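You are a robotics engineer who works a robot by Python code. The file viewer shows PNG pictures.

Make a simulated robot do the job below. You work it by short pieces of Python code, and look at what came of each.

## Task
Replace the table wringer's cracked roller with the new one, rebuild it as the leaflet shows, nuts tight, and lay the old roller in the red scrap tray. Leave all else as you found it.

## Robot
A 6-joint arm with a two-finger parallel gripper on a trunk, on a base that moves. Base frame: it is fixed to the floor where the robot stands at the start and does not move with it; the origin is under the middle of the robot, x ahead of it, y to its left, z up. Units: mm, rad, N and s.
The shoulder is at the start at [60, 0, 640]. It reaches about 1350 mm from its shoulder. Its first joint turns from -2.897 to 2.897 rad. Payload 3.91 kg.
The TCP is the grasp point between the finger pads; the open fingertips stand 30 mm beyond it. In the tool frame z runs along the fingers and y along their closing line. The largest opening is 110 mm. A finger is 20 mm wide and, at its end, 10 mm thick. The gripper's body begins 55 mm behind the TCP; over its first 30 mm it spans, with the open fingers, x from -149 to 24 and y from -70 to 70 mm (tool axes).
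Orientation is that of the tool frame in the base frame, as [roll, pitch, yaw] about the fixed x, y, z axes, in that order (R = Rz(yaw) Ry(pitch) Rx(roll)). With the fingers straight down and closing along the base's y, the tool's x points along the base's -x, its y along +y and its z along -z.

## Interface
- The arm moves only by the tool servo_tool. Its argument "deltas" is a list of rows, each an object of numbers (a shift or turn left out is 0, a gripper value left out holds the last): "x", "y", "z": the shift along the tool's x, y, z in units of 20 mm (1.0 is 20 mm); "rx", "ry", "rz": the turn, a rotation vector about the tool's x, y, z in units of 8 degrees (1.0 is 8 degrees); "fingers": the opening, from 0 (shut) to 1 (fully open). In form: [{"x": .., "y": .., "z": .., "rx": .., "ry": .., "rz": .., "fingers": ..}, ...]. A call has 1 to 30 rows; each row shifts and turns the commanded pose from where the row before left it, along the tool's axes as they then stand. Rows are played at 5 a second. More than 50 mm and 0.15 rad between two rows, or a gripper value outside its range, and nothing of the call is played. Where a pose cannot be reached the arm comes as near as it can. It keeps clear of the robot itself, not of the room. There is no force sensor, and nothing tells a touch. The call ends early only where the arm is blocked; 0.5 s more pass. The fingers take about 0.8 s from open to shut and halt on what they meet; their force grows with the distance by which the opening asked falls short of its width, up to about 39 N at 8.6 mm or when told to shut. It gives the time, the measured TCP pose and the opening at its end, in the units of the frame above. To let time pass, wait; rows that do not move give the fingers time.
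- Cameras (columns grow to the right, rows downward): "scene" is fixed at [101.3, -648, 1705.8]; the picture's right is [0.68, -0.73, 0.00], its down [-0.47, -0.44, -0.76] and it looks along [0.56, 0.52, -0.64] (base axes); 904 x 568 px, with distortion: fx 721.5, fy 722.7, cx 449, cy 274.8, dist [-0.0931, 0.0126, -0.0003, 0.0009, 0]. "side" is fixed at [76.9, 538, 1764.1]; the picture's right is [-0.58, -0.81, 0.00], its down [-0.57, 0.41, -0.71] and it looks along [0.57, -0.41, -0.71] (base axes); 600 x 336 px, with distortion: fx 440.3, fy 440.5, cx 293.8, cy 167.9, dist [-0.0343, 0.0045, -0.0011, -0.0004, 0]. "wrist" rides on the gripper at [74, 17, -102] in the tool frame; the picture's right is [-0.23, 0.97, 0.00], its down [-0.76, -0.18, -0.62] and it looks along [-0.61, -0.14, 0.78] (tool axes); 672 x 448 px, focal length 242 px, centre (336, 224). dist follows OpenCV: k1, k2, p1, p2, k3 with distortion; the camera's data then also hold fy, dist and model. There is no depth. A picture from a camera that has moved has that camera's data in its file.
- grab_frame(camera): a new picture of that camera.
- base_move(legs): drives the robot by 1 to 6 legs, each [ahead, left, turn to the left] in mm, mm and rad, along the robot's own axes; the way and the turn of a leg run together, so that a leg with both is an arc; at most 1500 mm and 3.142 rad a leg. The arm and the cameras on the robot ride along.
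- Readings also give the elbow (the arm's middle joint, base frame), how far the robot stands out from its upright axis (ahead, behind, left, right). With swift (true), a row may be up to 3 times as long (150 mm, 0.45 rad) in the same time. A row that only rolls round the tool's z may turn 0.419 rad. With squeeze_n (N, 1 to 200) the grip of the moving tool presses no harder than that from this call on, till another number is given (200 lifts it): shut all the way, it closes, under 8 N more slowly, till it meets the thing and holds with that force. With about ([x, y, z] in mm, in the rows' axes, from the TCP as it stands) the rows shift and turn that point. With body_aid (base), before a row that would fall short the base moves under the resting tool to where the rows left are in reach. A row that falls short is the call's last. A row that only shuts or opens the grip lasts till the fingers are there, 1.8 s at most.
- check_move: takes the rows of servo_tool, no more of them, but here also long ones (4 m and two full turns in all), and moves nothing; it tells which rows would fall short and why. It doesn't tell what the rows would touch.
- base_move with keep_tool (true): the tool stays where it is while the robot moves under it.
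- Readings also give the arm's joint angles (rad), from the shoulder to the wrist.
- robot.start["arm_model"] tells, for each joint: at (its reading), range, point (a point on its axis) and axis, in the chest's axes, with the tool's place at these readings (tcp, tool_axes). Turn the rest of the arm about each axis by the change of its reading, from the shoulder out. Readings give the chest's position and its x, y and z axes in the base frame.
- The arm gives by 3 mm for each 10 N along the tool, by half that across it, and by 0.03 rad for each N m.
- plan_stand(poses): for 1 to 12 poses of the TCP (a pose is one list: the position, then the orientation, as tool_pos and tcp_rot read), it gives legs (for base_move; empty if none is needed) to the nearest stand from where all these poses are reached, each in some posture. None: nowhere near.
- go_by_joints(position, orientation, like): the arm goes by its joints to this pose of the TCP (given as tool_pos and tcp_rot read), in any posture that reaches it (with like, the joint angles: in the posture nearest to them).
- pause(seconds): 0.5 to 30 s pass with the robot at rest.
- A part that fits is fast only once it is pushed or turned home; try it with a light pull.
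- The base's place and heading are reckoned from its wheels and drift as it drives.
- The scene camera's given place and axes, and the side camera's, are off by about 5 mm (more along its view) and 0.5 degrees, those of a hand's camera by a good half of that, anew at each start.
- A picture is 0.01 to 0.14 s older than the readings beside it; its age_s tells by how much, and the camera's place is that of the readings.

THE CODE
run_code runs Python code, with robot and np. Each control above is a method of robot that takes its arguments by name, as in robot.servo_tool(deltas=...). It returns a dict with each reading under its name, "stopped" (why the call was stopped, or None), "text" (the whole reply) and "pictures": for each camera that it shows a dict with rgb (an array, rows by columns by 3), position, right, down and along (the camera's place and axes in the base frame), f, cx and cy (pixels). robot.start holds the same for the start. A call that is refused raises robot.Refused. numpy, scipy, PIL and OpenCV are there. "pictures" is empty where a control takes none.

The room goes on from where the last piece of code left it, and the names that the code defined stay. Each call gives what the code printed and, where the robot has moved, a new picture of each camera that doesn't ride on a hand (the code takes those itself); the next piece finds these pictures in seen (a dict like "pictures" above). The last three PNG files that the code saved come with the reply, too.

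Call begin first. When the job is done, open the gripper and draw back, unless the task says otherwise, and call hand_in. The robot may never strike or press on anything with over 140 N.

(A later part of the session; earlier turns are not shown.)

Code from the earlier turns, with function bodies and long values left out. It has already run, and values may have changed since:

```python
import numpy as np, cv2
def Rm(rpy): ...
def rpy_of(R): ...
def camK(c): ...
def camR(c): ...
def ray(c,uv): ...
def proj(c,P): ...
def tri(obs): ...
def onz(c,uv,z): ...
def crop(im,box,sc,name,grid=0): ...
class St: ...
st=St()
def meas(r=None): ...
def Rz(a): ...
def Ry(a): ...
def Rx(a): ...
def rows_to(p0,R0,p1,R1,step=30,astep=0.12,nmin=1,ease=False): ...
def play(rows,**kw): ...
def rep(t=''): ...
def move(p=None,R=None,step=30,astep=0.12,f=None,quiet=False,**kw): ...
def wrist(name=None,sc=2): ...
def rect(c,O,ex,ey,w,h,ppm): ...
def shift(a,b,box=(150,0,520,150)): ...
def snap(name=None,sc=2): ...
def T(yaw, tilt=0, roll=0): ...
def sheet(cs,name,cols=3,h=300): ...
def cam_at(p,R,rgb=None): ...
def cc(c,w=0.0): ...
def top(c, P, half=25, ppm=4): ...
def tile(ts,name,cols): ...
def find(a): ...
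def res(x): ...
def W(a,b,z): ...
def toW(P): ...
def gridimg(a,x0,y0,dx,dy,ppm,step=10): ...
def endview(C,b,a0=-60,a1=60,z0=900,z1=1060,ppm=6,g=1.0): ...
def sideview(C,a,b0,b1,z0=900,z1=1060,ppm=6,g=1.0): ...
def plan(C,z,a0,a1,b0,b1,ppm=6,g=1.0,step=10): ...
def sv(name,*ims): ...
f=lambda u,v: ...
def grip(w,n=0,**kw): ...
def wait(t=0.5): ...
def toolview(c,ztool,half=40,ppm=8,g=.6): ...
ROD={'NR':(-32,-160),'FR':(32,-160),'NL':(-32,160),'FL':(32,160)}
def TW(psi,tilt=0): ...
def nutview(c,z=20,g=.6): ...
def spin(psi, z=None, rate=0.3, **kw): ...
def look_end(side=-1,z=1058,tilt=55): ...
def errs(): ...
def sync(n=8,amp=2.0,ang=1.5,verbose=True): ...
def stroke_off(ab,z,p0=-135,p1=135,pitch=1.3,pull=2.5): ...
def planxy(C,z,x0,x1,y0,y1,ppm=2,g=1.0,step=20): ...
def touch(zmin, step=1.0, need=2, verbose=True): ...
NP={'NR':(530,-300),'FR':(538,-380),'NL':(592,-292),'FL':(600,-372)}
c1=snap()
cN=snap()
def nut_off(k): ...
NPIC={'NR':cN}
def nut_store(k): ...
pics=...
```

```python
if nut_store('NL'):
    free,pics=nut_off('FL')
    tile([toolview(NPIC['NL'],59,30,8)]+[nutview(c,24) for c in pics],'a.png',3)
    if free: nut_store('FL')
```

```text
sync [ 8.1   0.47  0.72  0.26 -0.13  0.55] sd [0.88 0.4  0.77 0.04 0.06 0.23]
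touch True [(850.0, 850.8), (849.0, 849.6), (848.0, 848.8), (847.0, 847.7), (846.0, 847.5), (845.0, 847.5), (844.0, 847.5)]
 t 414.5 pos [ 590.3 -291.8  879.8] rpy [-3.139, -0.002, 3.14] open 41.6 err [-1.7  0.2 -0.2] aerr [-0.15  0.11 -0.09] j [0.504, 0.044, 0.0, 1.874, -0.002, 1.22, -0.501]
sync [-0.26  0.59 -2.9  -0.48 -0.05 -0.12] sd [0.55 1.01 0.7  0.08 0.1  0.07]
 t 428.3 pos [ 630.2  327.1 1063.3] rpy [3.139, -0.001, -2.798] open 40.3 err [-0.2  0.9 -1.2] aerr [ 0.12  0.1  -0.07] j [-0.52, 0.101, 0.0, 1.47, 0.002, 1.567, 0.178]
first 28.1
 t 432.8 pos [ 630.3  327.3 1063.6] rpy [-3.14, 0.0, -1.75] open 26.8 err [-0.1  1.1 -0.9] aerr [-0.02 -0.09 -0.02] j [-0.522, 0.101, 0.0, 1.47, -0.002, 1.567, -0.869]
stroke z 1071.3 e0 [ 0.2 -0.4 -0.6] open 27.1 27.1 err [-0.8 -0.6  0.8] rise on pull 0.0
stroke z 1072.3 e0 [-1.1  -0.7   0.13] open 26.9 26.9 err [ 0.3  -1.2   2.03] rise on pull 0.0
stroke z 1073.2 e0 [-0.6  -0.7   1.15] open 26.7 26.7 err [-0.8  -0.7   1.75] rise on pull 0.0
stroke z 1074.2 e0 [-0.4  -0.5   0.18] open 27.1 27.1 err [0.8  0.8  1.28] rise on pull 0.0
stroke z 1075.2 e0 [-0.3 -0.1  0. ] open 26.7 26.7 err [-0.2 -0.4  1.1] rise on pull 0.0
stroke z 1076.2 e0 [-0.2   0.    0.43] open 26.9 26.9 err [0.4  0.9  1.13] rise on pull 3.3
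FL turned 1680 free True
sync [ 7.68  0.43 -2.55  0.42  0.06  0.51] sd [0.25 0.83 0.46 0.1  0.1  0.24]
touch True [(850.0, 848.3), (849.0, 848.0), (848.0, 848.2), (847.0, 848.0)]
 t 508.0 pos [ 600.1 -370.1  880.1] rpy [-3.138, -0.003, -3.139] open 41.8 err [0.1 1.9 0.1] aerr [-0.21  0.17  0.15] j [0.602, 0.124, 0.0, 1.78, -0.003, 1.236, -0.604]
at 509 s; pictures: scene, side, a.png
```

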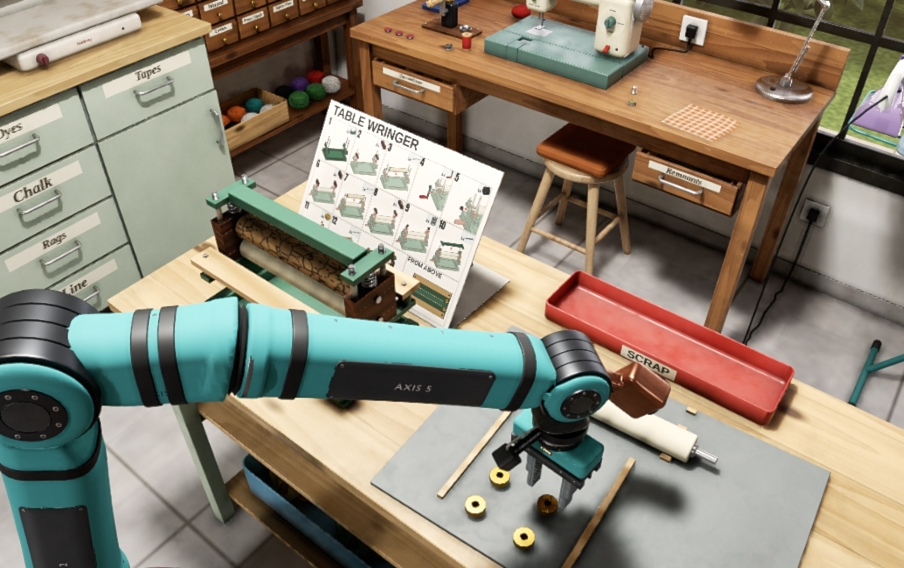

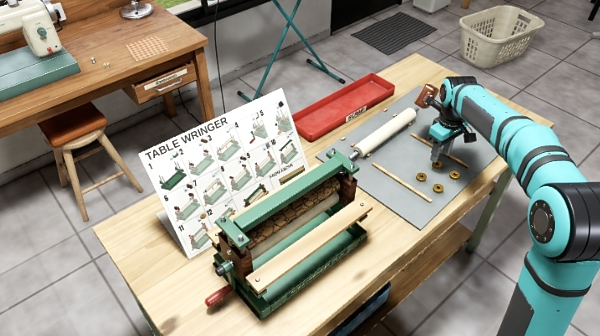

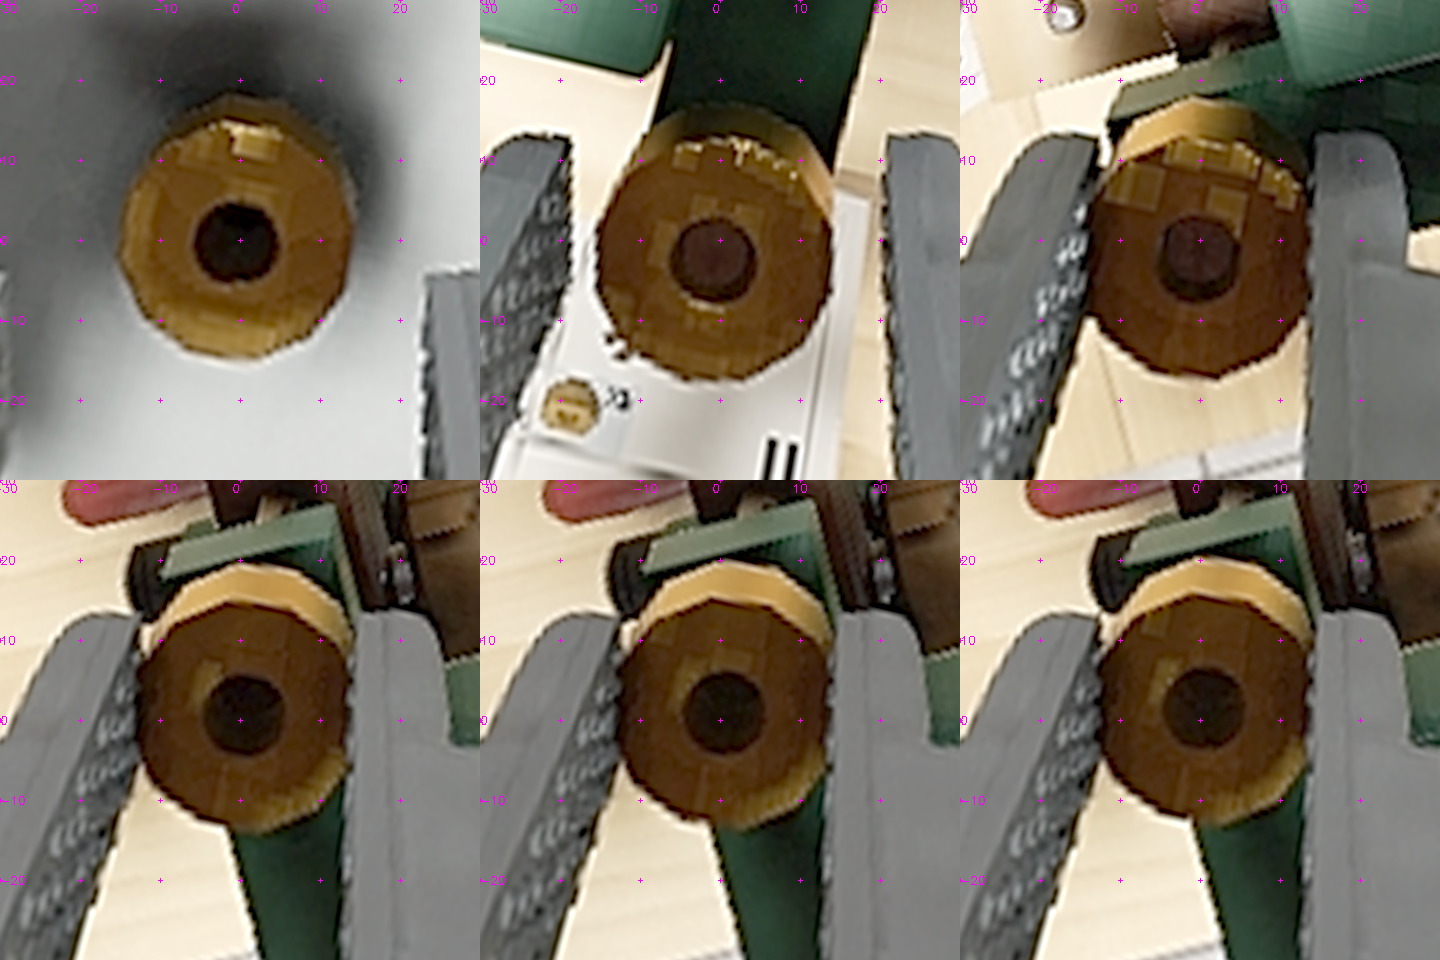

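```python
move([600,-370,1120],step=40,quiet=True)
def goview(a,b,z,psi,tilt=0,n=6):
    move(W(a,b,z),TW(psi,tilt),step=40,quiet=True); st.psi=psi
    if n: sync(n)
    wait(); return snap()
grip(70)
B1=goview(0,-120,1085,90,n=8); B2=goview(0,205,1085,90)
sv('a.png',plan(cc(B1,.2),1030,-55,55,-185,-125,9,.6),plan(cc(B2,.2),1030,-55,55,130,190,9,.6))
sheet([B1,B2],'b.png',2)
```

```text
sync [-1.17  0.88 -2.   -0.15  0.1   0.07] sd [0.59 0.44 0.9  0.13 0.1  0.19]
sync [ 0.03  0.09  0.55 -0.09 -0.05 -0.  ] sd [0.8  0.67 0.63 0.1  0.09 0.09]
at 528 s; pictures: scene, side, a.png, b.png
```

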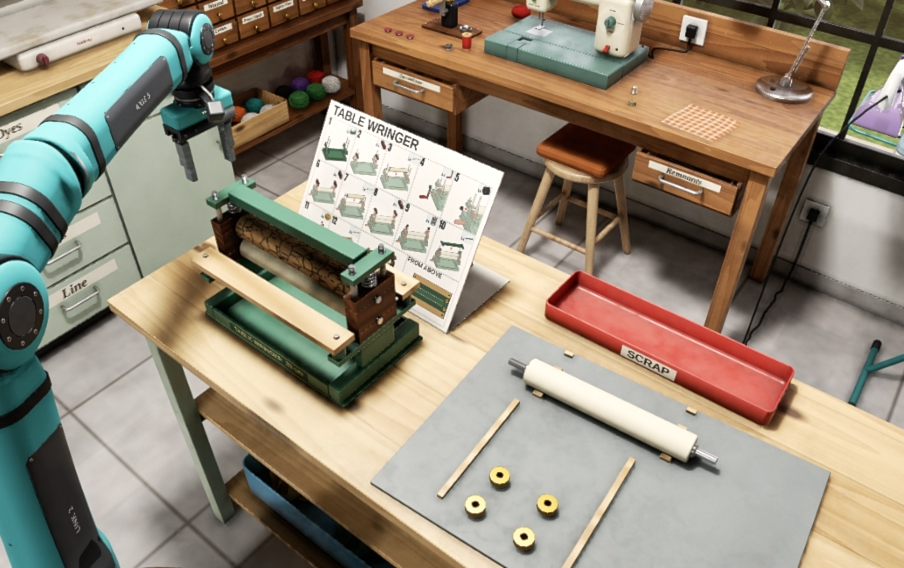

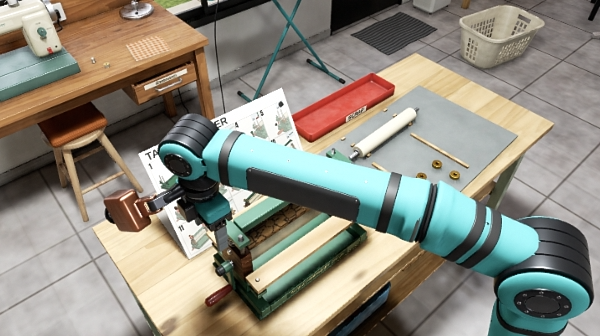

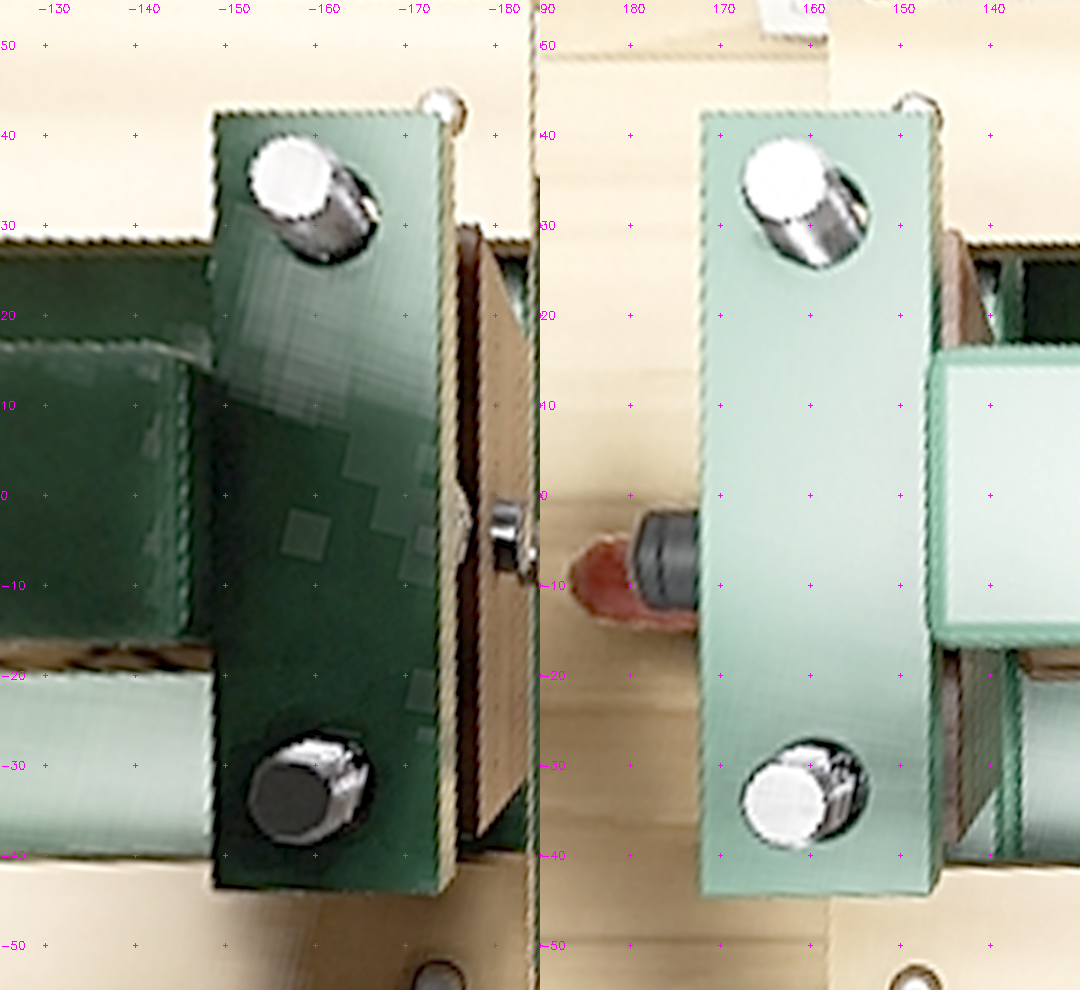

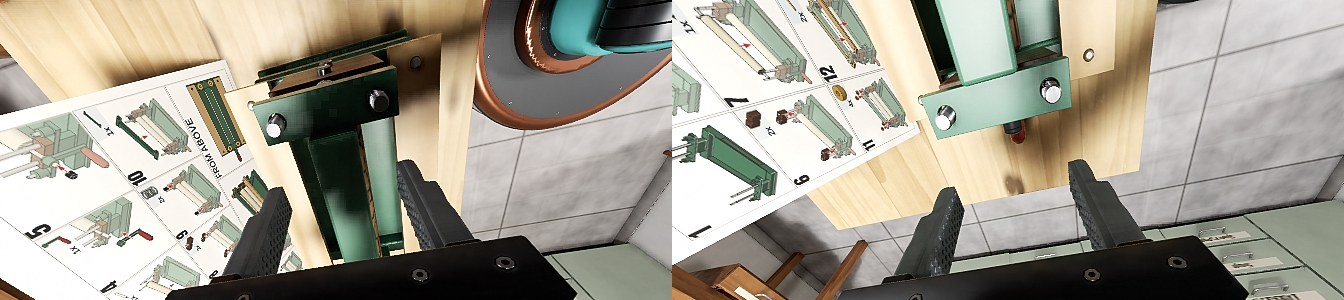

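```python
def fixed():
    return {k:robot.grab_frame(camera=k)['pictures'][k] for k in ('scene','side')}
move(W(-0.4,-0.3,1085),TW(90),f=56); sync(10); move(W(-0.4,-0.3,1044),step=10); wait(); c0=snap()
REF={'bar0':fixed()}
print(grip(0,2)); rep(); c1=snap(); REF['bar0g']=fixed()
for z in (1048,1054,1060,1066):
    move(W(-0.4,-0.3,z),step=2); wait(); REF['bar%d'%z]=fixed(); REF['barw%d'%z]=snap()
sheet([c0,c1,REF['barw1054'],REF['barw1066']],'a.png',2)
sv('b.png',crop(REF['bar1066']['scene']['rgb'],(195,155,275,245),8,None),crop(REF['bar1066']['scene']['rgb'],(325,220,405,310),8,None))
```

```text
t 529.5 pos [ 611.   165.4 1085.7] rpy [-3.14, 0.001, -1.487] open 55.8 err [-0.39  1.63  0.7 ] aerr [ 0.06 -0.09  0.05] j [-0.29, -0.035, 0.0, 1.583, 0.0, 1.588, -1.365]
sync [ 0.33  0.05 -0.68 -0.02 -0.01 -0.02] sd [0.69 0.54 0.62 0.12 0.09 0.13]
 t 537.2 pos [ 611.6  163.4 1044.4] rpy [3.14, 0.003, -1.488] open 55.8 err [ 0.21 -0.37  0.4 ] aerr [ 0.16  0.11 -0.01] j [-0.29, -0.04, 0.0, 1.663, 0.002, 1.517, -1.367]
32.0
 t 538.9 pos [ 611.9  163.4 1044.5] rpy [3.141, 0.003, -1.488] open 32.0 err [ 0.51 -0.37  0.5 ] aerr [ 0.17  0.05 -0.01] j [-0.29, -0.04, 0.0, 1.663, 0.0, 1.517, -1.365]
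 t 539.7 pos [ 611.5  164.6 1045. ] rpy [3.14, 0.002, -1.488] open 32.0 err [ 0.11  0.83 -3.  ] aerr [ 0.11  0.1  -0.01] j [-0.288, -0.04, 0.0, 1.662, 0.0, 1.52, -1.367]
 t 541.1 pos [ 610.8  163.1 1052.8] rpy [3.14, 0.002, -1.488] open 32.0 err [-0.59 -0.67 -1.2 ] aerr [ 0.11  0.1  -0.01] j [-0.288, -0.04, 0.0, 1.648, 0.0, 1.532, -1.367]
 t 542.6 pos [ 612.1  164.4 1058.3] rpy [3.138, 0.0, -1.487] open 32.0 err [ 0.71  0.63 -1.7 ] aerr [-0.02  0.21  0.05] j [-0.29, -0.038, 0.0, 1.634, 0.002, 1.545, -1.365]
 t 544.1 pos [ 612.   163.6 1067.4] rpy [3.14, 0.0, -1.487] open 32.0 err [ 0.61 -0.17  1.4 ] aerr [-0.01  0.09  0.05] j [-0.288, -0.037, 0.0, 1.618, 0.0, 1.559, -1.367]
at 545 s; pictures: scene, side, a.png, b.png
```

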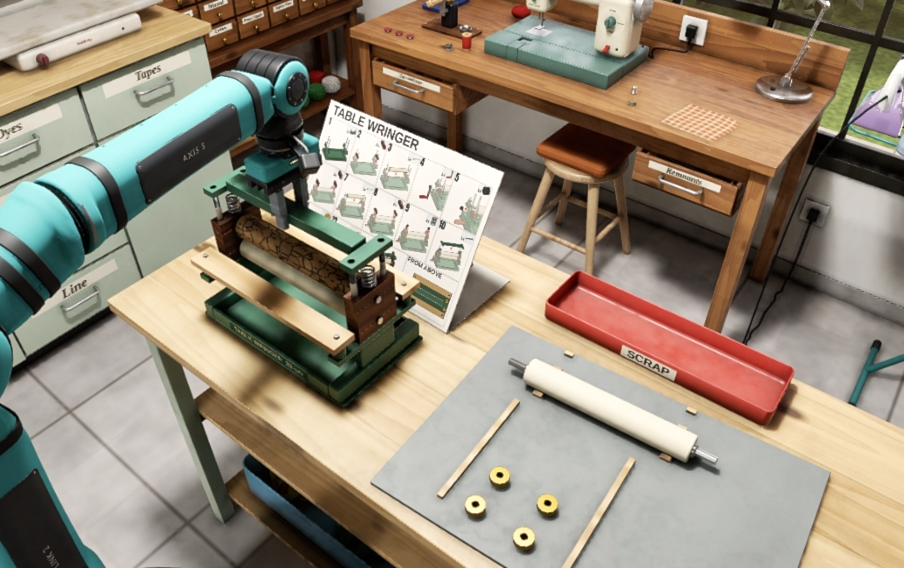

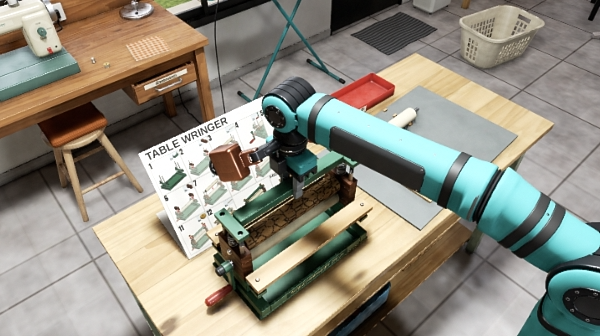

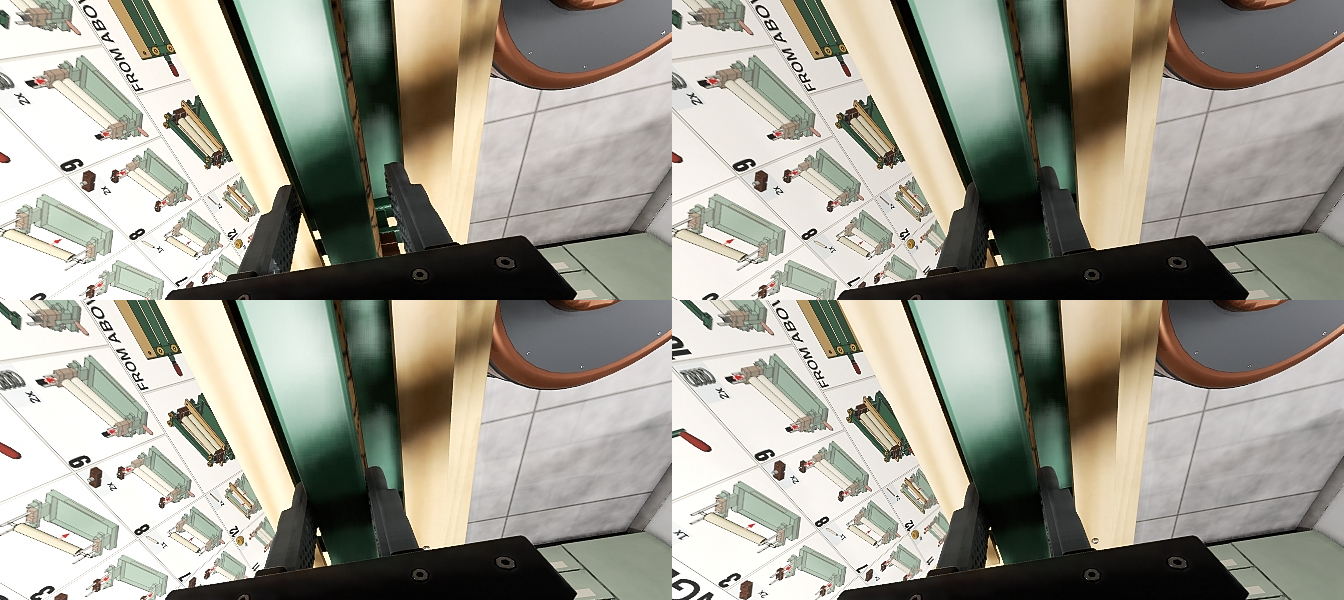

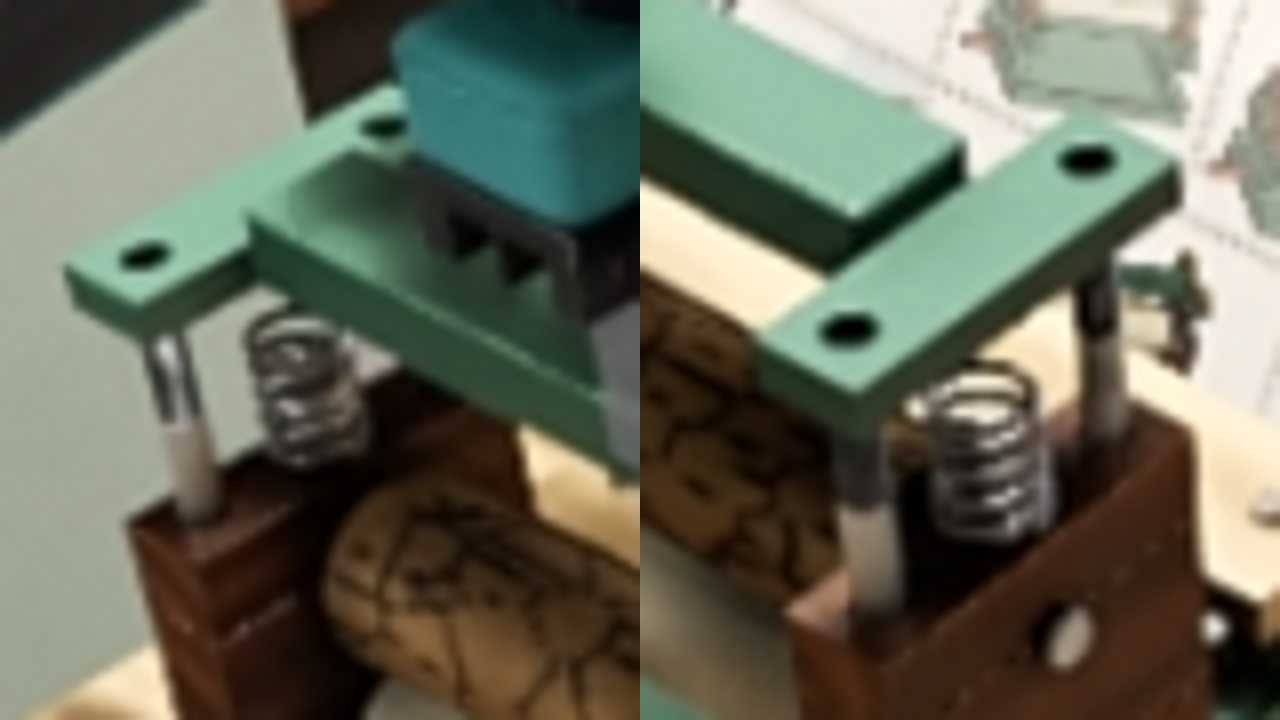

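```python
for z in (1070,1074):
    move(W(-0.4,-0.3,z),step=2); wait(); REF['bar%d'%z]=fixed(); REF['barw%d'%z]=snap()
move(W(-0.4,-0.3,1130),step=10); sync(6)
BARP=np.array([675,-326.]); BARR=T(97.5)
move([620,-326,1130],BARR,step=25); move([675,-326,1000],step=20); move([675,-326,870],step=20); sync(6); move([675,-326,848],step=8); wait(); c0=snap()
ok=touch(830,need=3); c1=snap(); sheet([c0,c1],'a.png',2)
```

```text
t 545.5 pos [ 610.3  164.1 1070.5] rpy [3.14, 0.0, -1.487] open 32.0 err [-1.09  0.33  0.5 ] aerr [-0.01  0.09  0.05] j [-0.29, -0.038, 0.0, 1.613, 0.0, 1.566, -1.367]
 t 546.7 pos [ 611.   163.  1073.8] rpy [3.138, 0.0, -1.487] open 32.0 err [-0.39 -0.77 -0.2 ] aerr [-0.02  0.21  0.05] j [-0.288, -0.037, 0.0, 1.604, 0.0, 1.573, -1.368]
 t 548.8 pos [ 612.3  163.2 1129.8] rpy [3.138, 0.0, -1.487] open 32.0 err [ 0.91 -0.57 -0.2 ] aerr [-0.02  0.21  0.05] j [-0.288, -0.023, 0.0, 1.487, 0.002, 1.677, -1.367]
sync [-0.11 -0.48 -0.17  0.15  0.06  0.02] sd [0.66 0.75 1.   0.09 0.11 0.15]
 t 558.2 pos [ 620.8 -324.8 1131.5] rpy [-3.139, 0.001, -1.443] open 32.0 err [0.8 1.2 1.5] aerr [ 0.08 -0.14 -0.18] j [0.527, 0.099, 0.0, 1.347, 0.0, 1.691, -2.225]
 t 560.3 pos [ 675.2 -325.3  999.7] rpy [-3.139, 0.001, -1.443] open 32.0 err [ 0.2  0.7 -0.3] aerr [ 0.08 -0.14 -0.18] j [0.487, 0.164, 0.0, 1.508, 0.0, 1.464, -2.185]
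 t 562.1 pos [ 676.1 -326.4  871.5] rpy [-3.139, 0.001, -1.443] open 32.0 err [ 1.1 -0.4  1.5] aerr [ 0.08 -0.14 -0.18] j [0.487, 0.194, 0.0, 1.705, 0.0, 1.237, -2.185]
sync [ 0.53  0.57  1.83 -0.05 -0.09  0.06] sd [0.56 0.78 0.72 0.11 0.09 0.06]
 t 567.1 pos [ 674.2 -326.3  848.1] rpy [3.141, 0.002, -1.436] open 32.0 err [-0.8 -0.3  0.1] aerr [0.11 0.05 0.22] j [0.489, 0.204, 0.0, 1.738, 0.0, 1.197, -2.192]
touch True [(848.0, 848.1), (847.0, 848.0), (846.0, 845.7), (845.0, 845.7), (844.0, 845.6), (843.0, 843.3), (842.0, 842.7), (841.0, 841.2), (840.0, 841.1), (839.0, 840.6), (838.0, 840.4), (837.0, 840.4), (836.0, 840.4)]
at 573 s; pictures: scene, side, a.png
```

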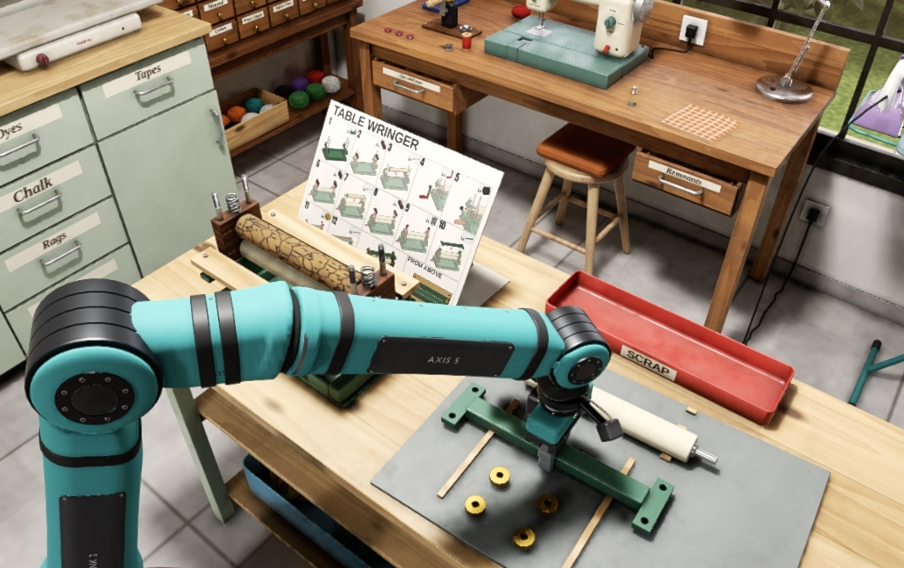

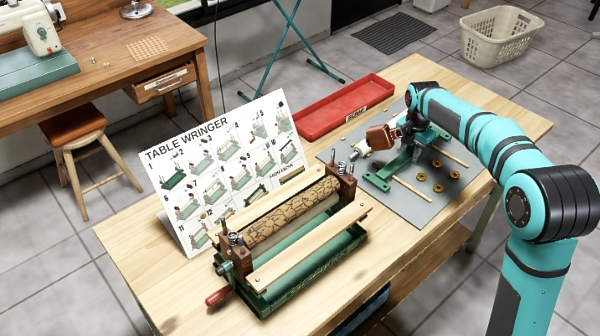

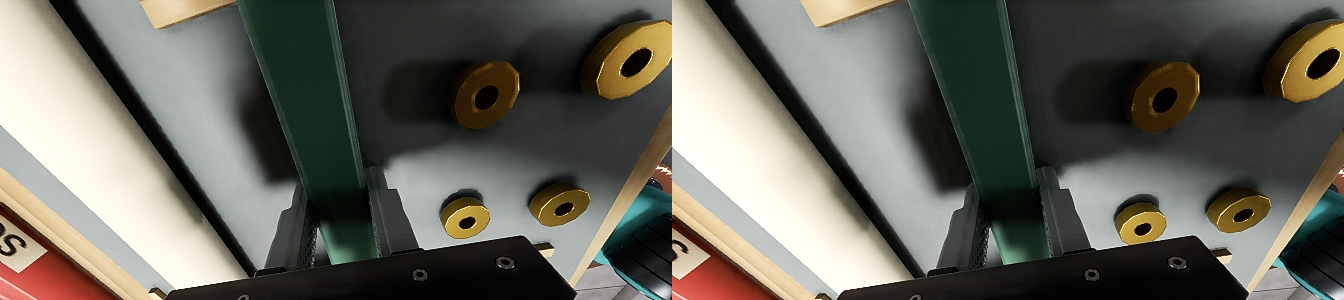

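```python
move([675,-326,839.5]); REF['barmat_g']=fixed(); grip(56); REF['barmat']=fixed(); rep(); move([675,-326,900],step=15); sync(4); move([675,-326,1120],step=40)
grip(50)
S1=goview(0,-160,1090,0,n=8); S2=goview(0,-160,1090,90,n=0)
sv('a.png',plan(cc(S1,.2),1019,-55,55,-195,-125,9,.6),plan(cc(S2,.2),1019,-55,55,-195,-125,9,.6))
sv('b.png',plan(cc(S1,.2),987.5,-55,55,-195,-125,9,.6),plan(cc(S2,.2),987.5,-55,55,-195,-125,9,.6))
```

```text
t 572.9 pos [ 673.8 -325.3  840.4] rpy [3.139, 0.002, -1.438] open 32.0 err [-1.2  0.7  0.9] aerr [0.09 0.16 0.11] j [0.489, 0.206, 0.0, 1.747, 0.002, 1.185, -2.192]
 t 573.5 pos [ 674.  -326.3  839. ] rpy [3.138, 0.002, -1.438] open 56.0 err [-1.  -0.3 -0.5] aerr [0.09 0.22 0.11] j [0.489, 0.208, 0.0, 1.749, 0.002, 1.183, -2.192]
 t 574.9 pos [ 673.7 -327.4  899.9] rpy [3.139, 0.002, -1.438] open 56.0 err [-1.3 -1.4 -0.1] aerr [0.09 0.16 0.11] j [0.49, 0.183, 0.0, 1.667, 0.002, 1.29, -2.194]
sync [-0.5  -0.57  0.25 -0.03  0.01 -0.03] sd [0.56 0.54 0.63 0.13 0.09 0.17]
 t 579.8 pos [ 675.5 -326.5 1118.2] rpy [3.14, 0.003, -1.437] open 56.0 err [ 0.5 -0.5 -1.8] aerr [0.16 0.11 0.17] j [0.489, 0.185, 0.0, 1.264, 0.002, 1.693, -2.192]
sync [0.26 0.98 0.86 0.   0.05 0.16] sd [0.58 0.29 0.77 0.11 0.15 0.07]
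at 594 s; pictures: scene, side, a.png, b.png
```

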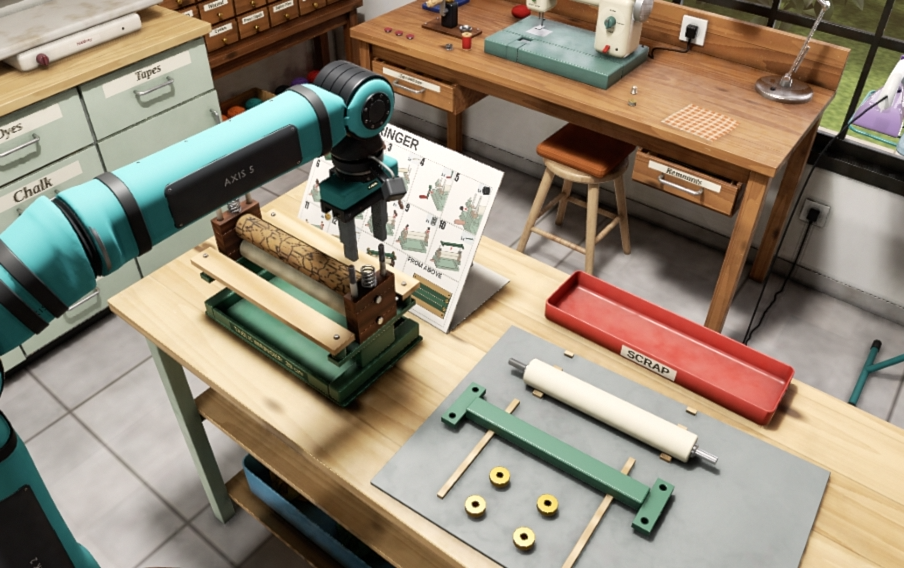

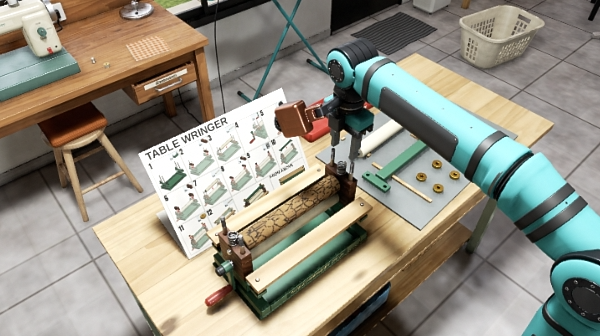

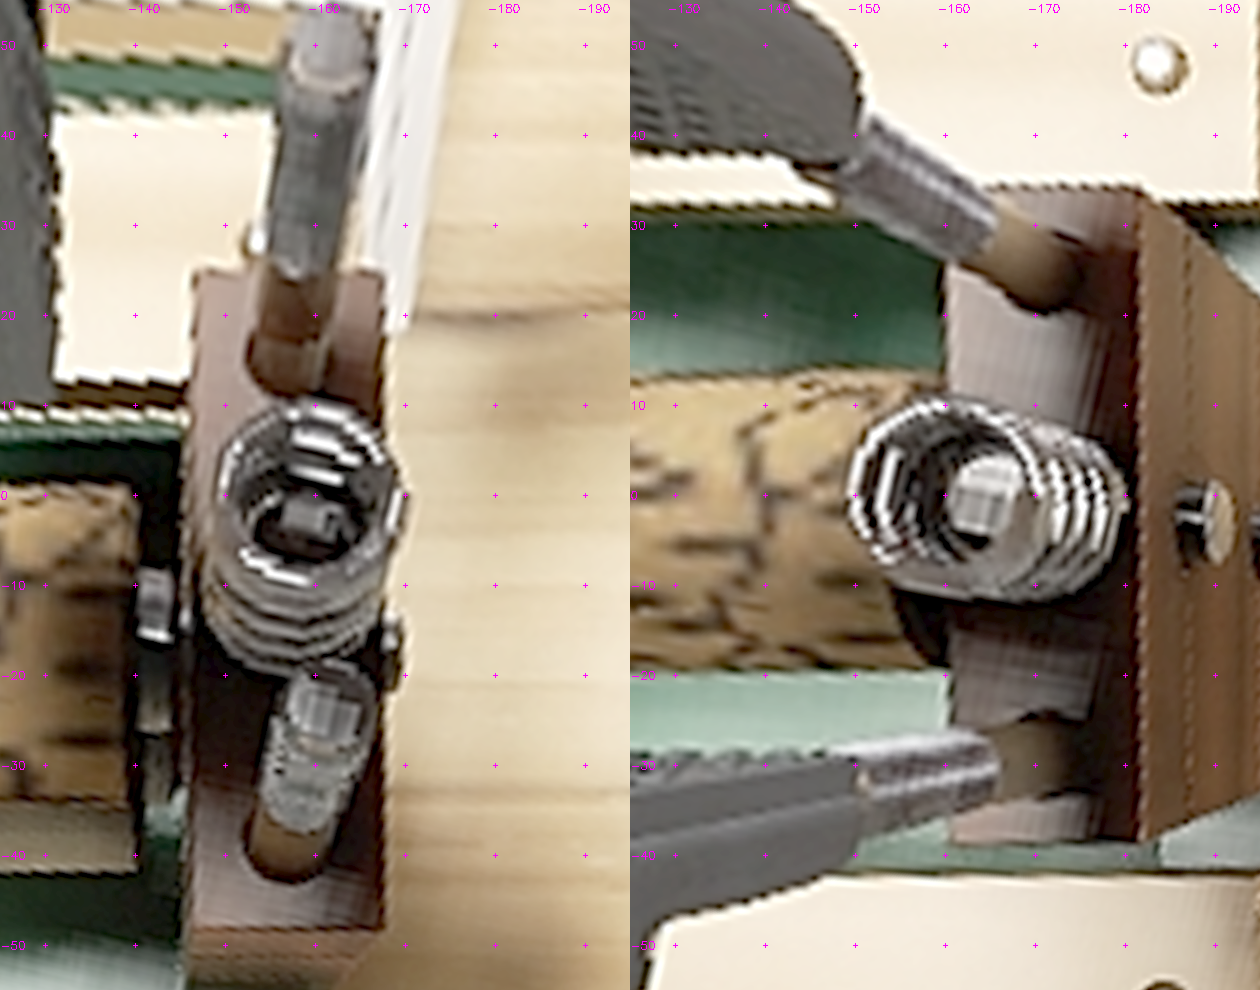

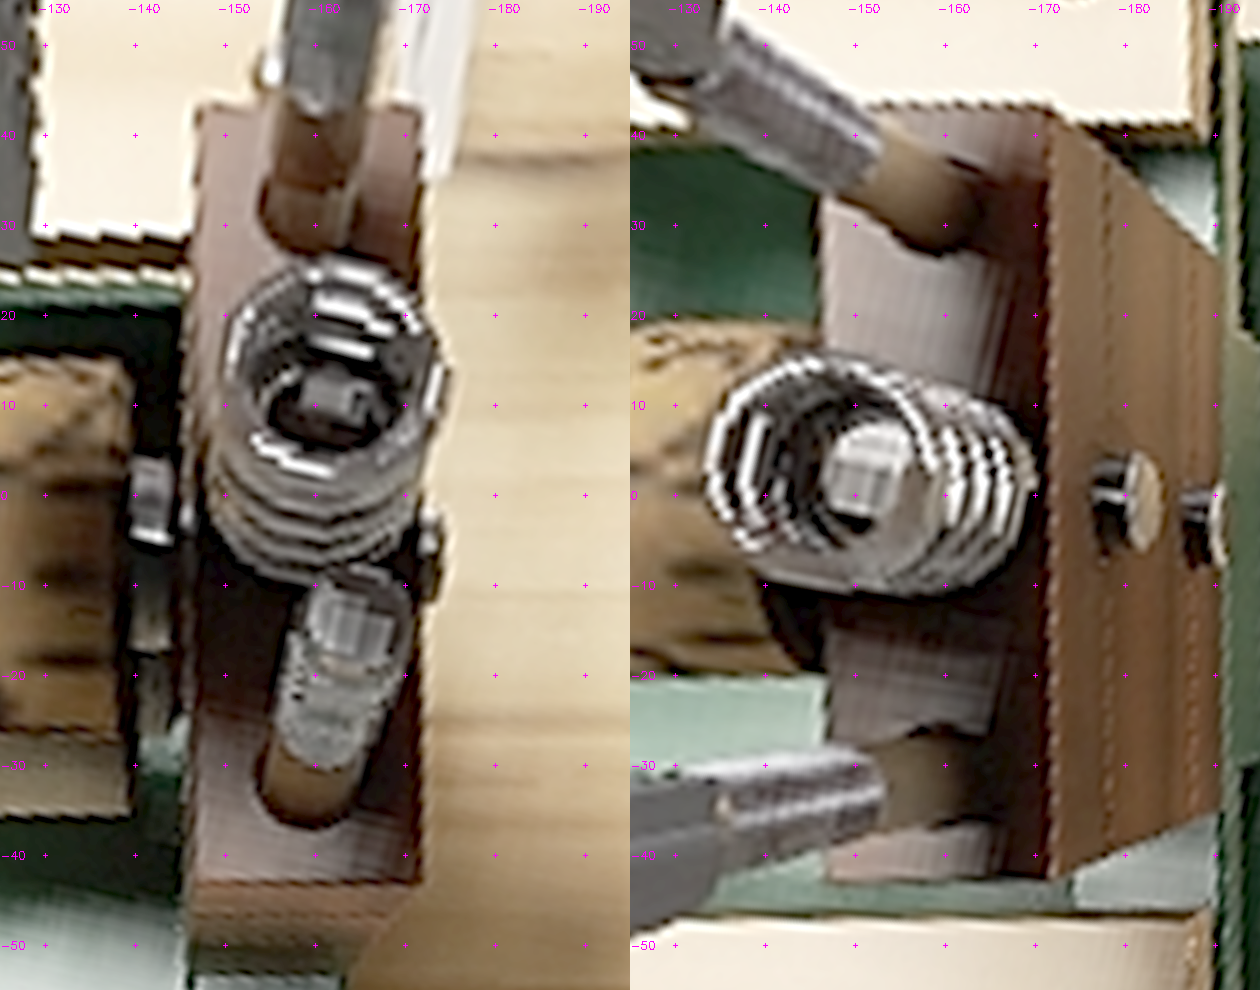

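```python
SP={-1:(575,-520),1:(585,-595)}
SPIC={}
def spring_off(s):
    b=160*s
    move([st.p[0],st.p[1],1110],step=40,quiet=True)
    move(W(0,b,1110),TW(0),step=40,f=38,quiet=True); st.psi=0; move(W(0,b,1085),quiet=True); sync(8)
    move(W(0,b,1031),step=10); wait(); c0=snap()
    print(grip(0,2,squeeze_n=20)); c1=snap()
    move(W(0,b,1050),step=3); c2=snap(); move(W(0,b,1110),step=15); c3=snap()
    SPIC[s]=[c0,c1,c2,c3]
    tile([toolview(c,12,30,8) for c in SPIC[s]],'a.png',2)
def spring_store(s):
    x,y=SP[s]
    move([560,-300,1110],T(0),step=40,quiet=True); move([x,y,1000],step=40,quiet=True); move([x,y,870],step=40,quiet=True); sync(6); move([x,y,855],step=8,quiet=True)
    ok=touch(843,need=3); zc=meas()[0][2]; c0=snap()
    if not ok: print('no touch'); return False
    move([x,y,max(st.p[2]+2.5,zc-0.5)],quiet=True); grip(26,1); grip(42); c1=snap(); move([x,y,890],step=10); wait(); c2=snap()
    tile([toolview(c0,12,30,8),toolview(c1,12,30,8),toolview(c2,52,30,8)],'b.png',3); return True
spring_off(-1)
```

```text
sync [-0.57 -0.62 -0.26 -0.05 -0.04 -0.1 ] sd [0.8  0.69 0.48 0.19 0.11 0.13]
 t 604.6 pos [ 625.     3.5 1032. ] rpy [3.138, 0.0, -3.062] open 37.8 err [-0.02 -1.15  1.  ] aerr [ 0.21  0.02 -0.19] j [-0.007, -0.058, 0.0, 1.707, 0.003, 1.489, -0.073]
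22.5
 t 608.2 pos [ 626.3    4.8 1048.9] rpy [3.14, -0.001, -3.062] open 22.5 err [ 1.28  0.15 -1.1 ] aerr [ 0.09  0.06 -0.19] j [-0.007, -0.054, 0.0, 1.669, 0.002, 1.525, -0.073]
 t 609.6 pos [ 624.9    4.7 1109.2] rpy [3.138, -0.001, -3.062] open 22.5 err [-0.12  0.05 -0.8 ] aerr [ 0.2   0.07 -0.19] j [-0.007, -0.045, 0.0, 1.552, 0.003, 1.635, -0.073]
at 610 s; pictures: scene, side, a.png
```

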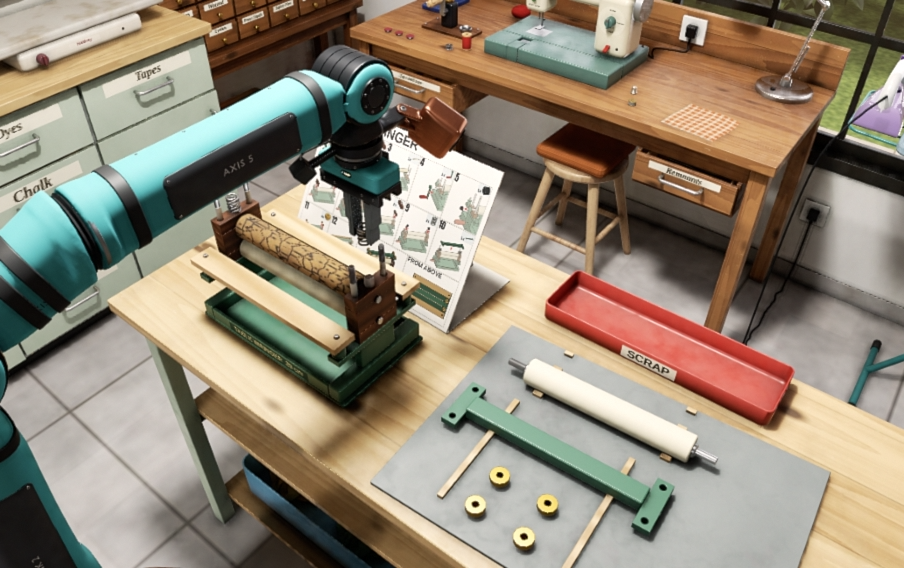

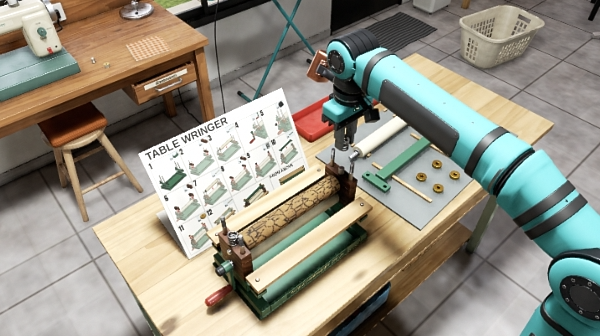

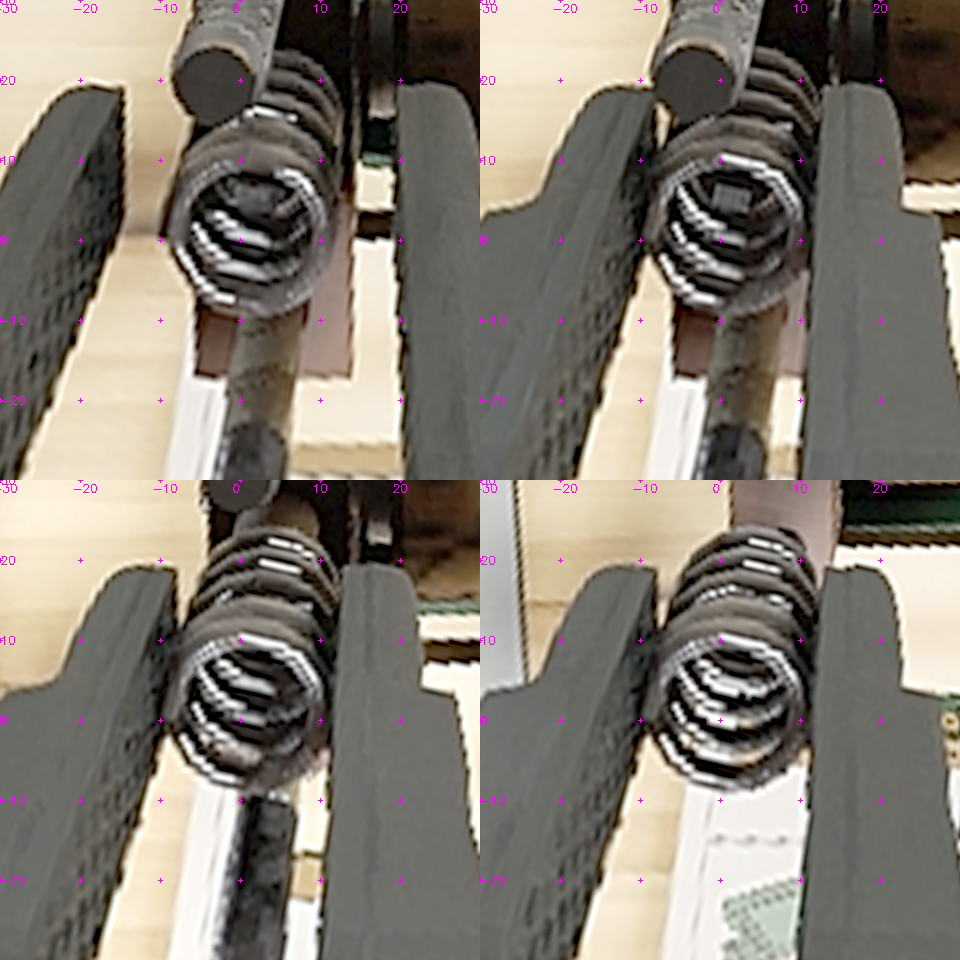

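```python
if spring_store(-1): spring_off(1)
```

```text
sync [ 0.5  -0.42 -0.38  0.1   0.08  0.08] sd [0.52 0.51 0.45 0.13 0.09 0.17]
touch True [(855.0, 855.5), (854.0, 854.1), (853.0, 854.2), (852.0, 853.7), (851.0, 852.0), (850.0, 850.0), (849.0, 849.9), (848.0, 849.9), (847.0, 849.8)]
 t 626.4 pos [ 573.5 -518.1  889.4] rpy [-3.141, 0.001, -3.139] open 42.3 err [-1.5  1.9 -0.6] aerr [-0.03 -0.06  0.15] j [0.789, 0.241, 0.0, 1.609, 0.0, 1.286, -0.792]
sync [-0.81  0.48 -1.26 -0.06 -0.11  0.1 ] sd [0.87 0.47 0.64 0.1  0.12 0.05]
 t 641.3 pos [ 597.9  323.7 1033.1] rpy [-3.139, 0.003, -3.055] open 37.5 err [-0.61  0.15  2.1 ] aerr [-0.13 -0.18  0.21] j [-0.543, 0.049, 0.0, 1.588, -0.003, 1.499, 0.457]
22.5
 t 645.2 pos [ 597.8  322.2 1051.1] rpy [-3.138, 0.001, -3.057] open 22.5 err [-0.71 -1.35  1.1 ] aerr [-0.2  -0.07  0.09] j [-0.543, 0.051, 0.0, 1.553, -0.003, 1.536, 0.457]
 t 646.3 pos [ 597.4  323.7 1108.7] rpy [-3.136, 0.001, -3.057] open 22.5 err [-1.11  0.15 -1.3 ] aerr [-0.31 -0.08  0.09] j [-0.543, 0.063, 0.0, 1.431, -0.003, 1.648, 0.457]
at 646 s; pictures: scene, side, b.png, a.png
```

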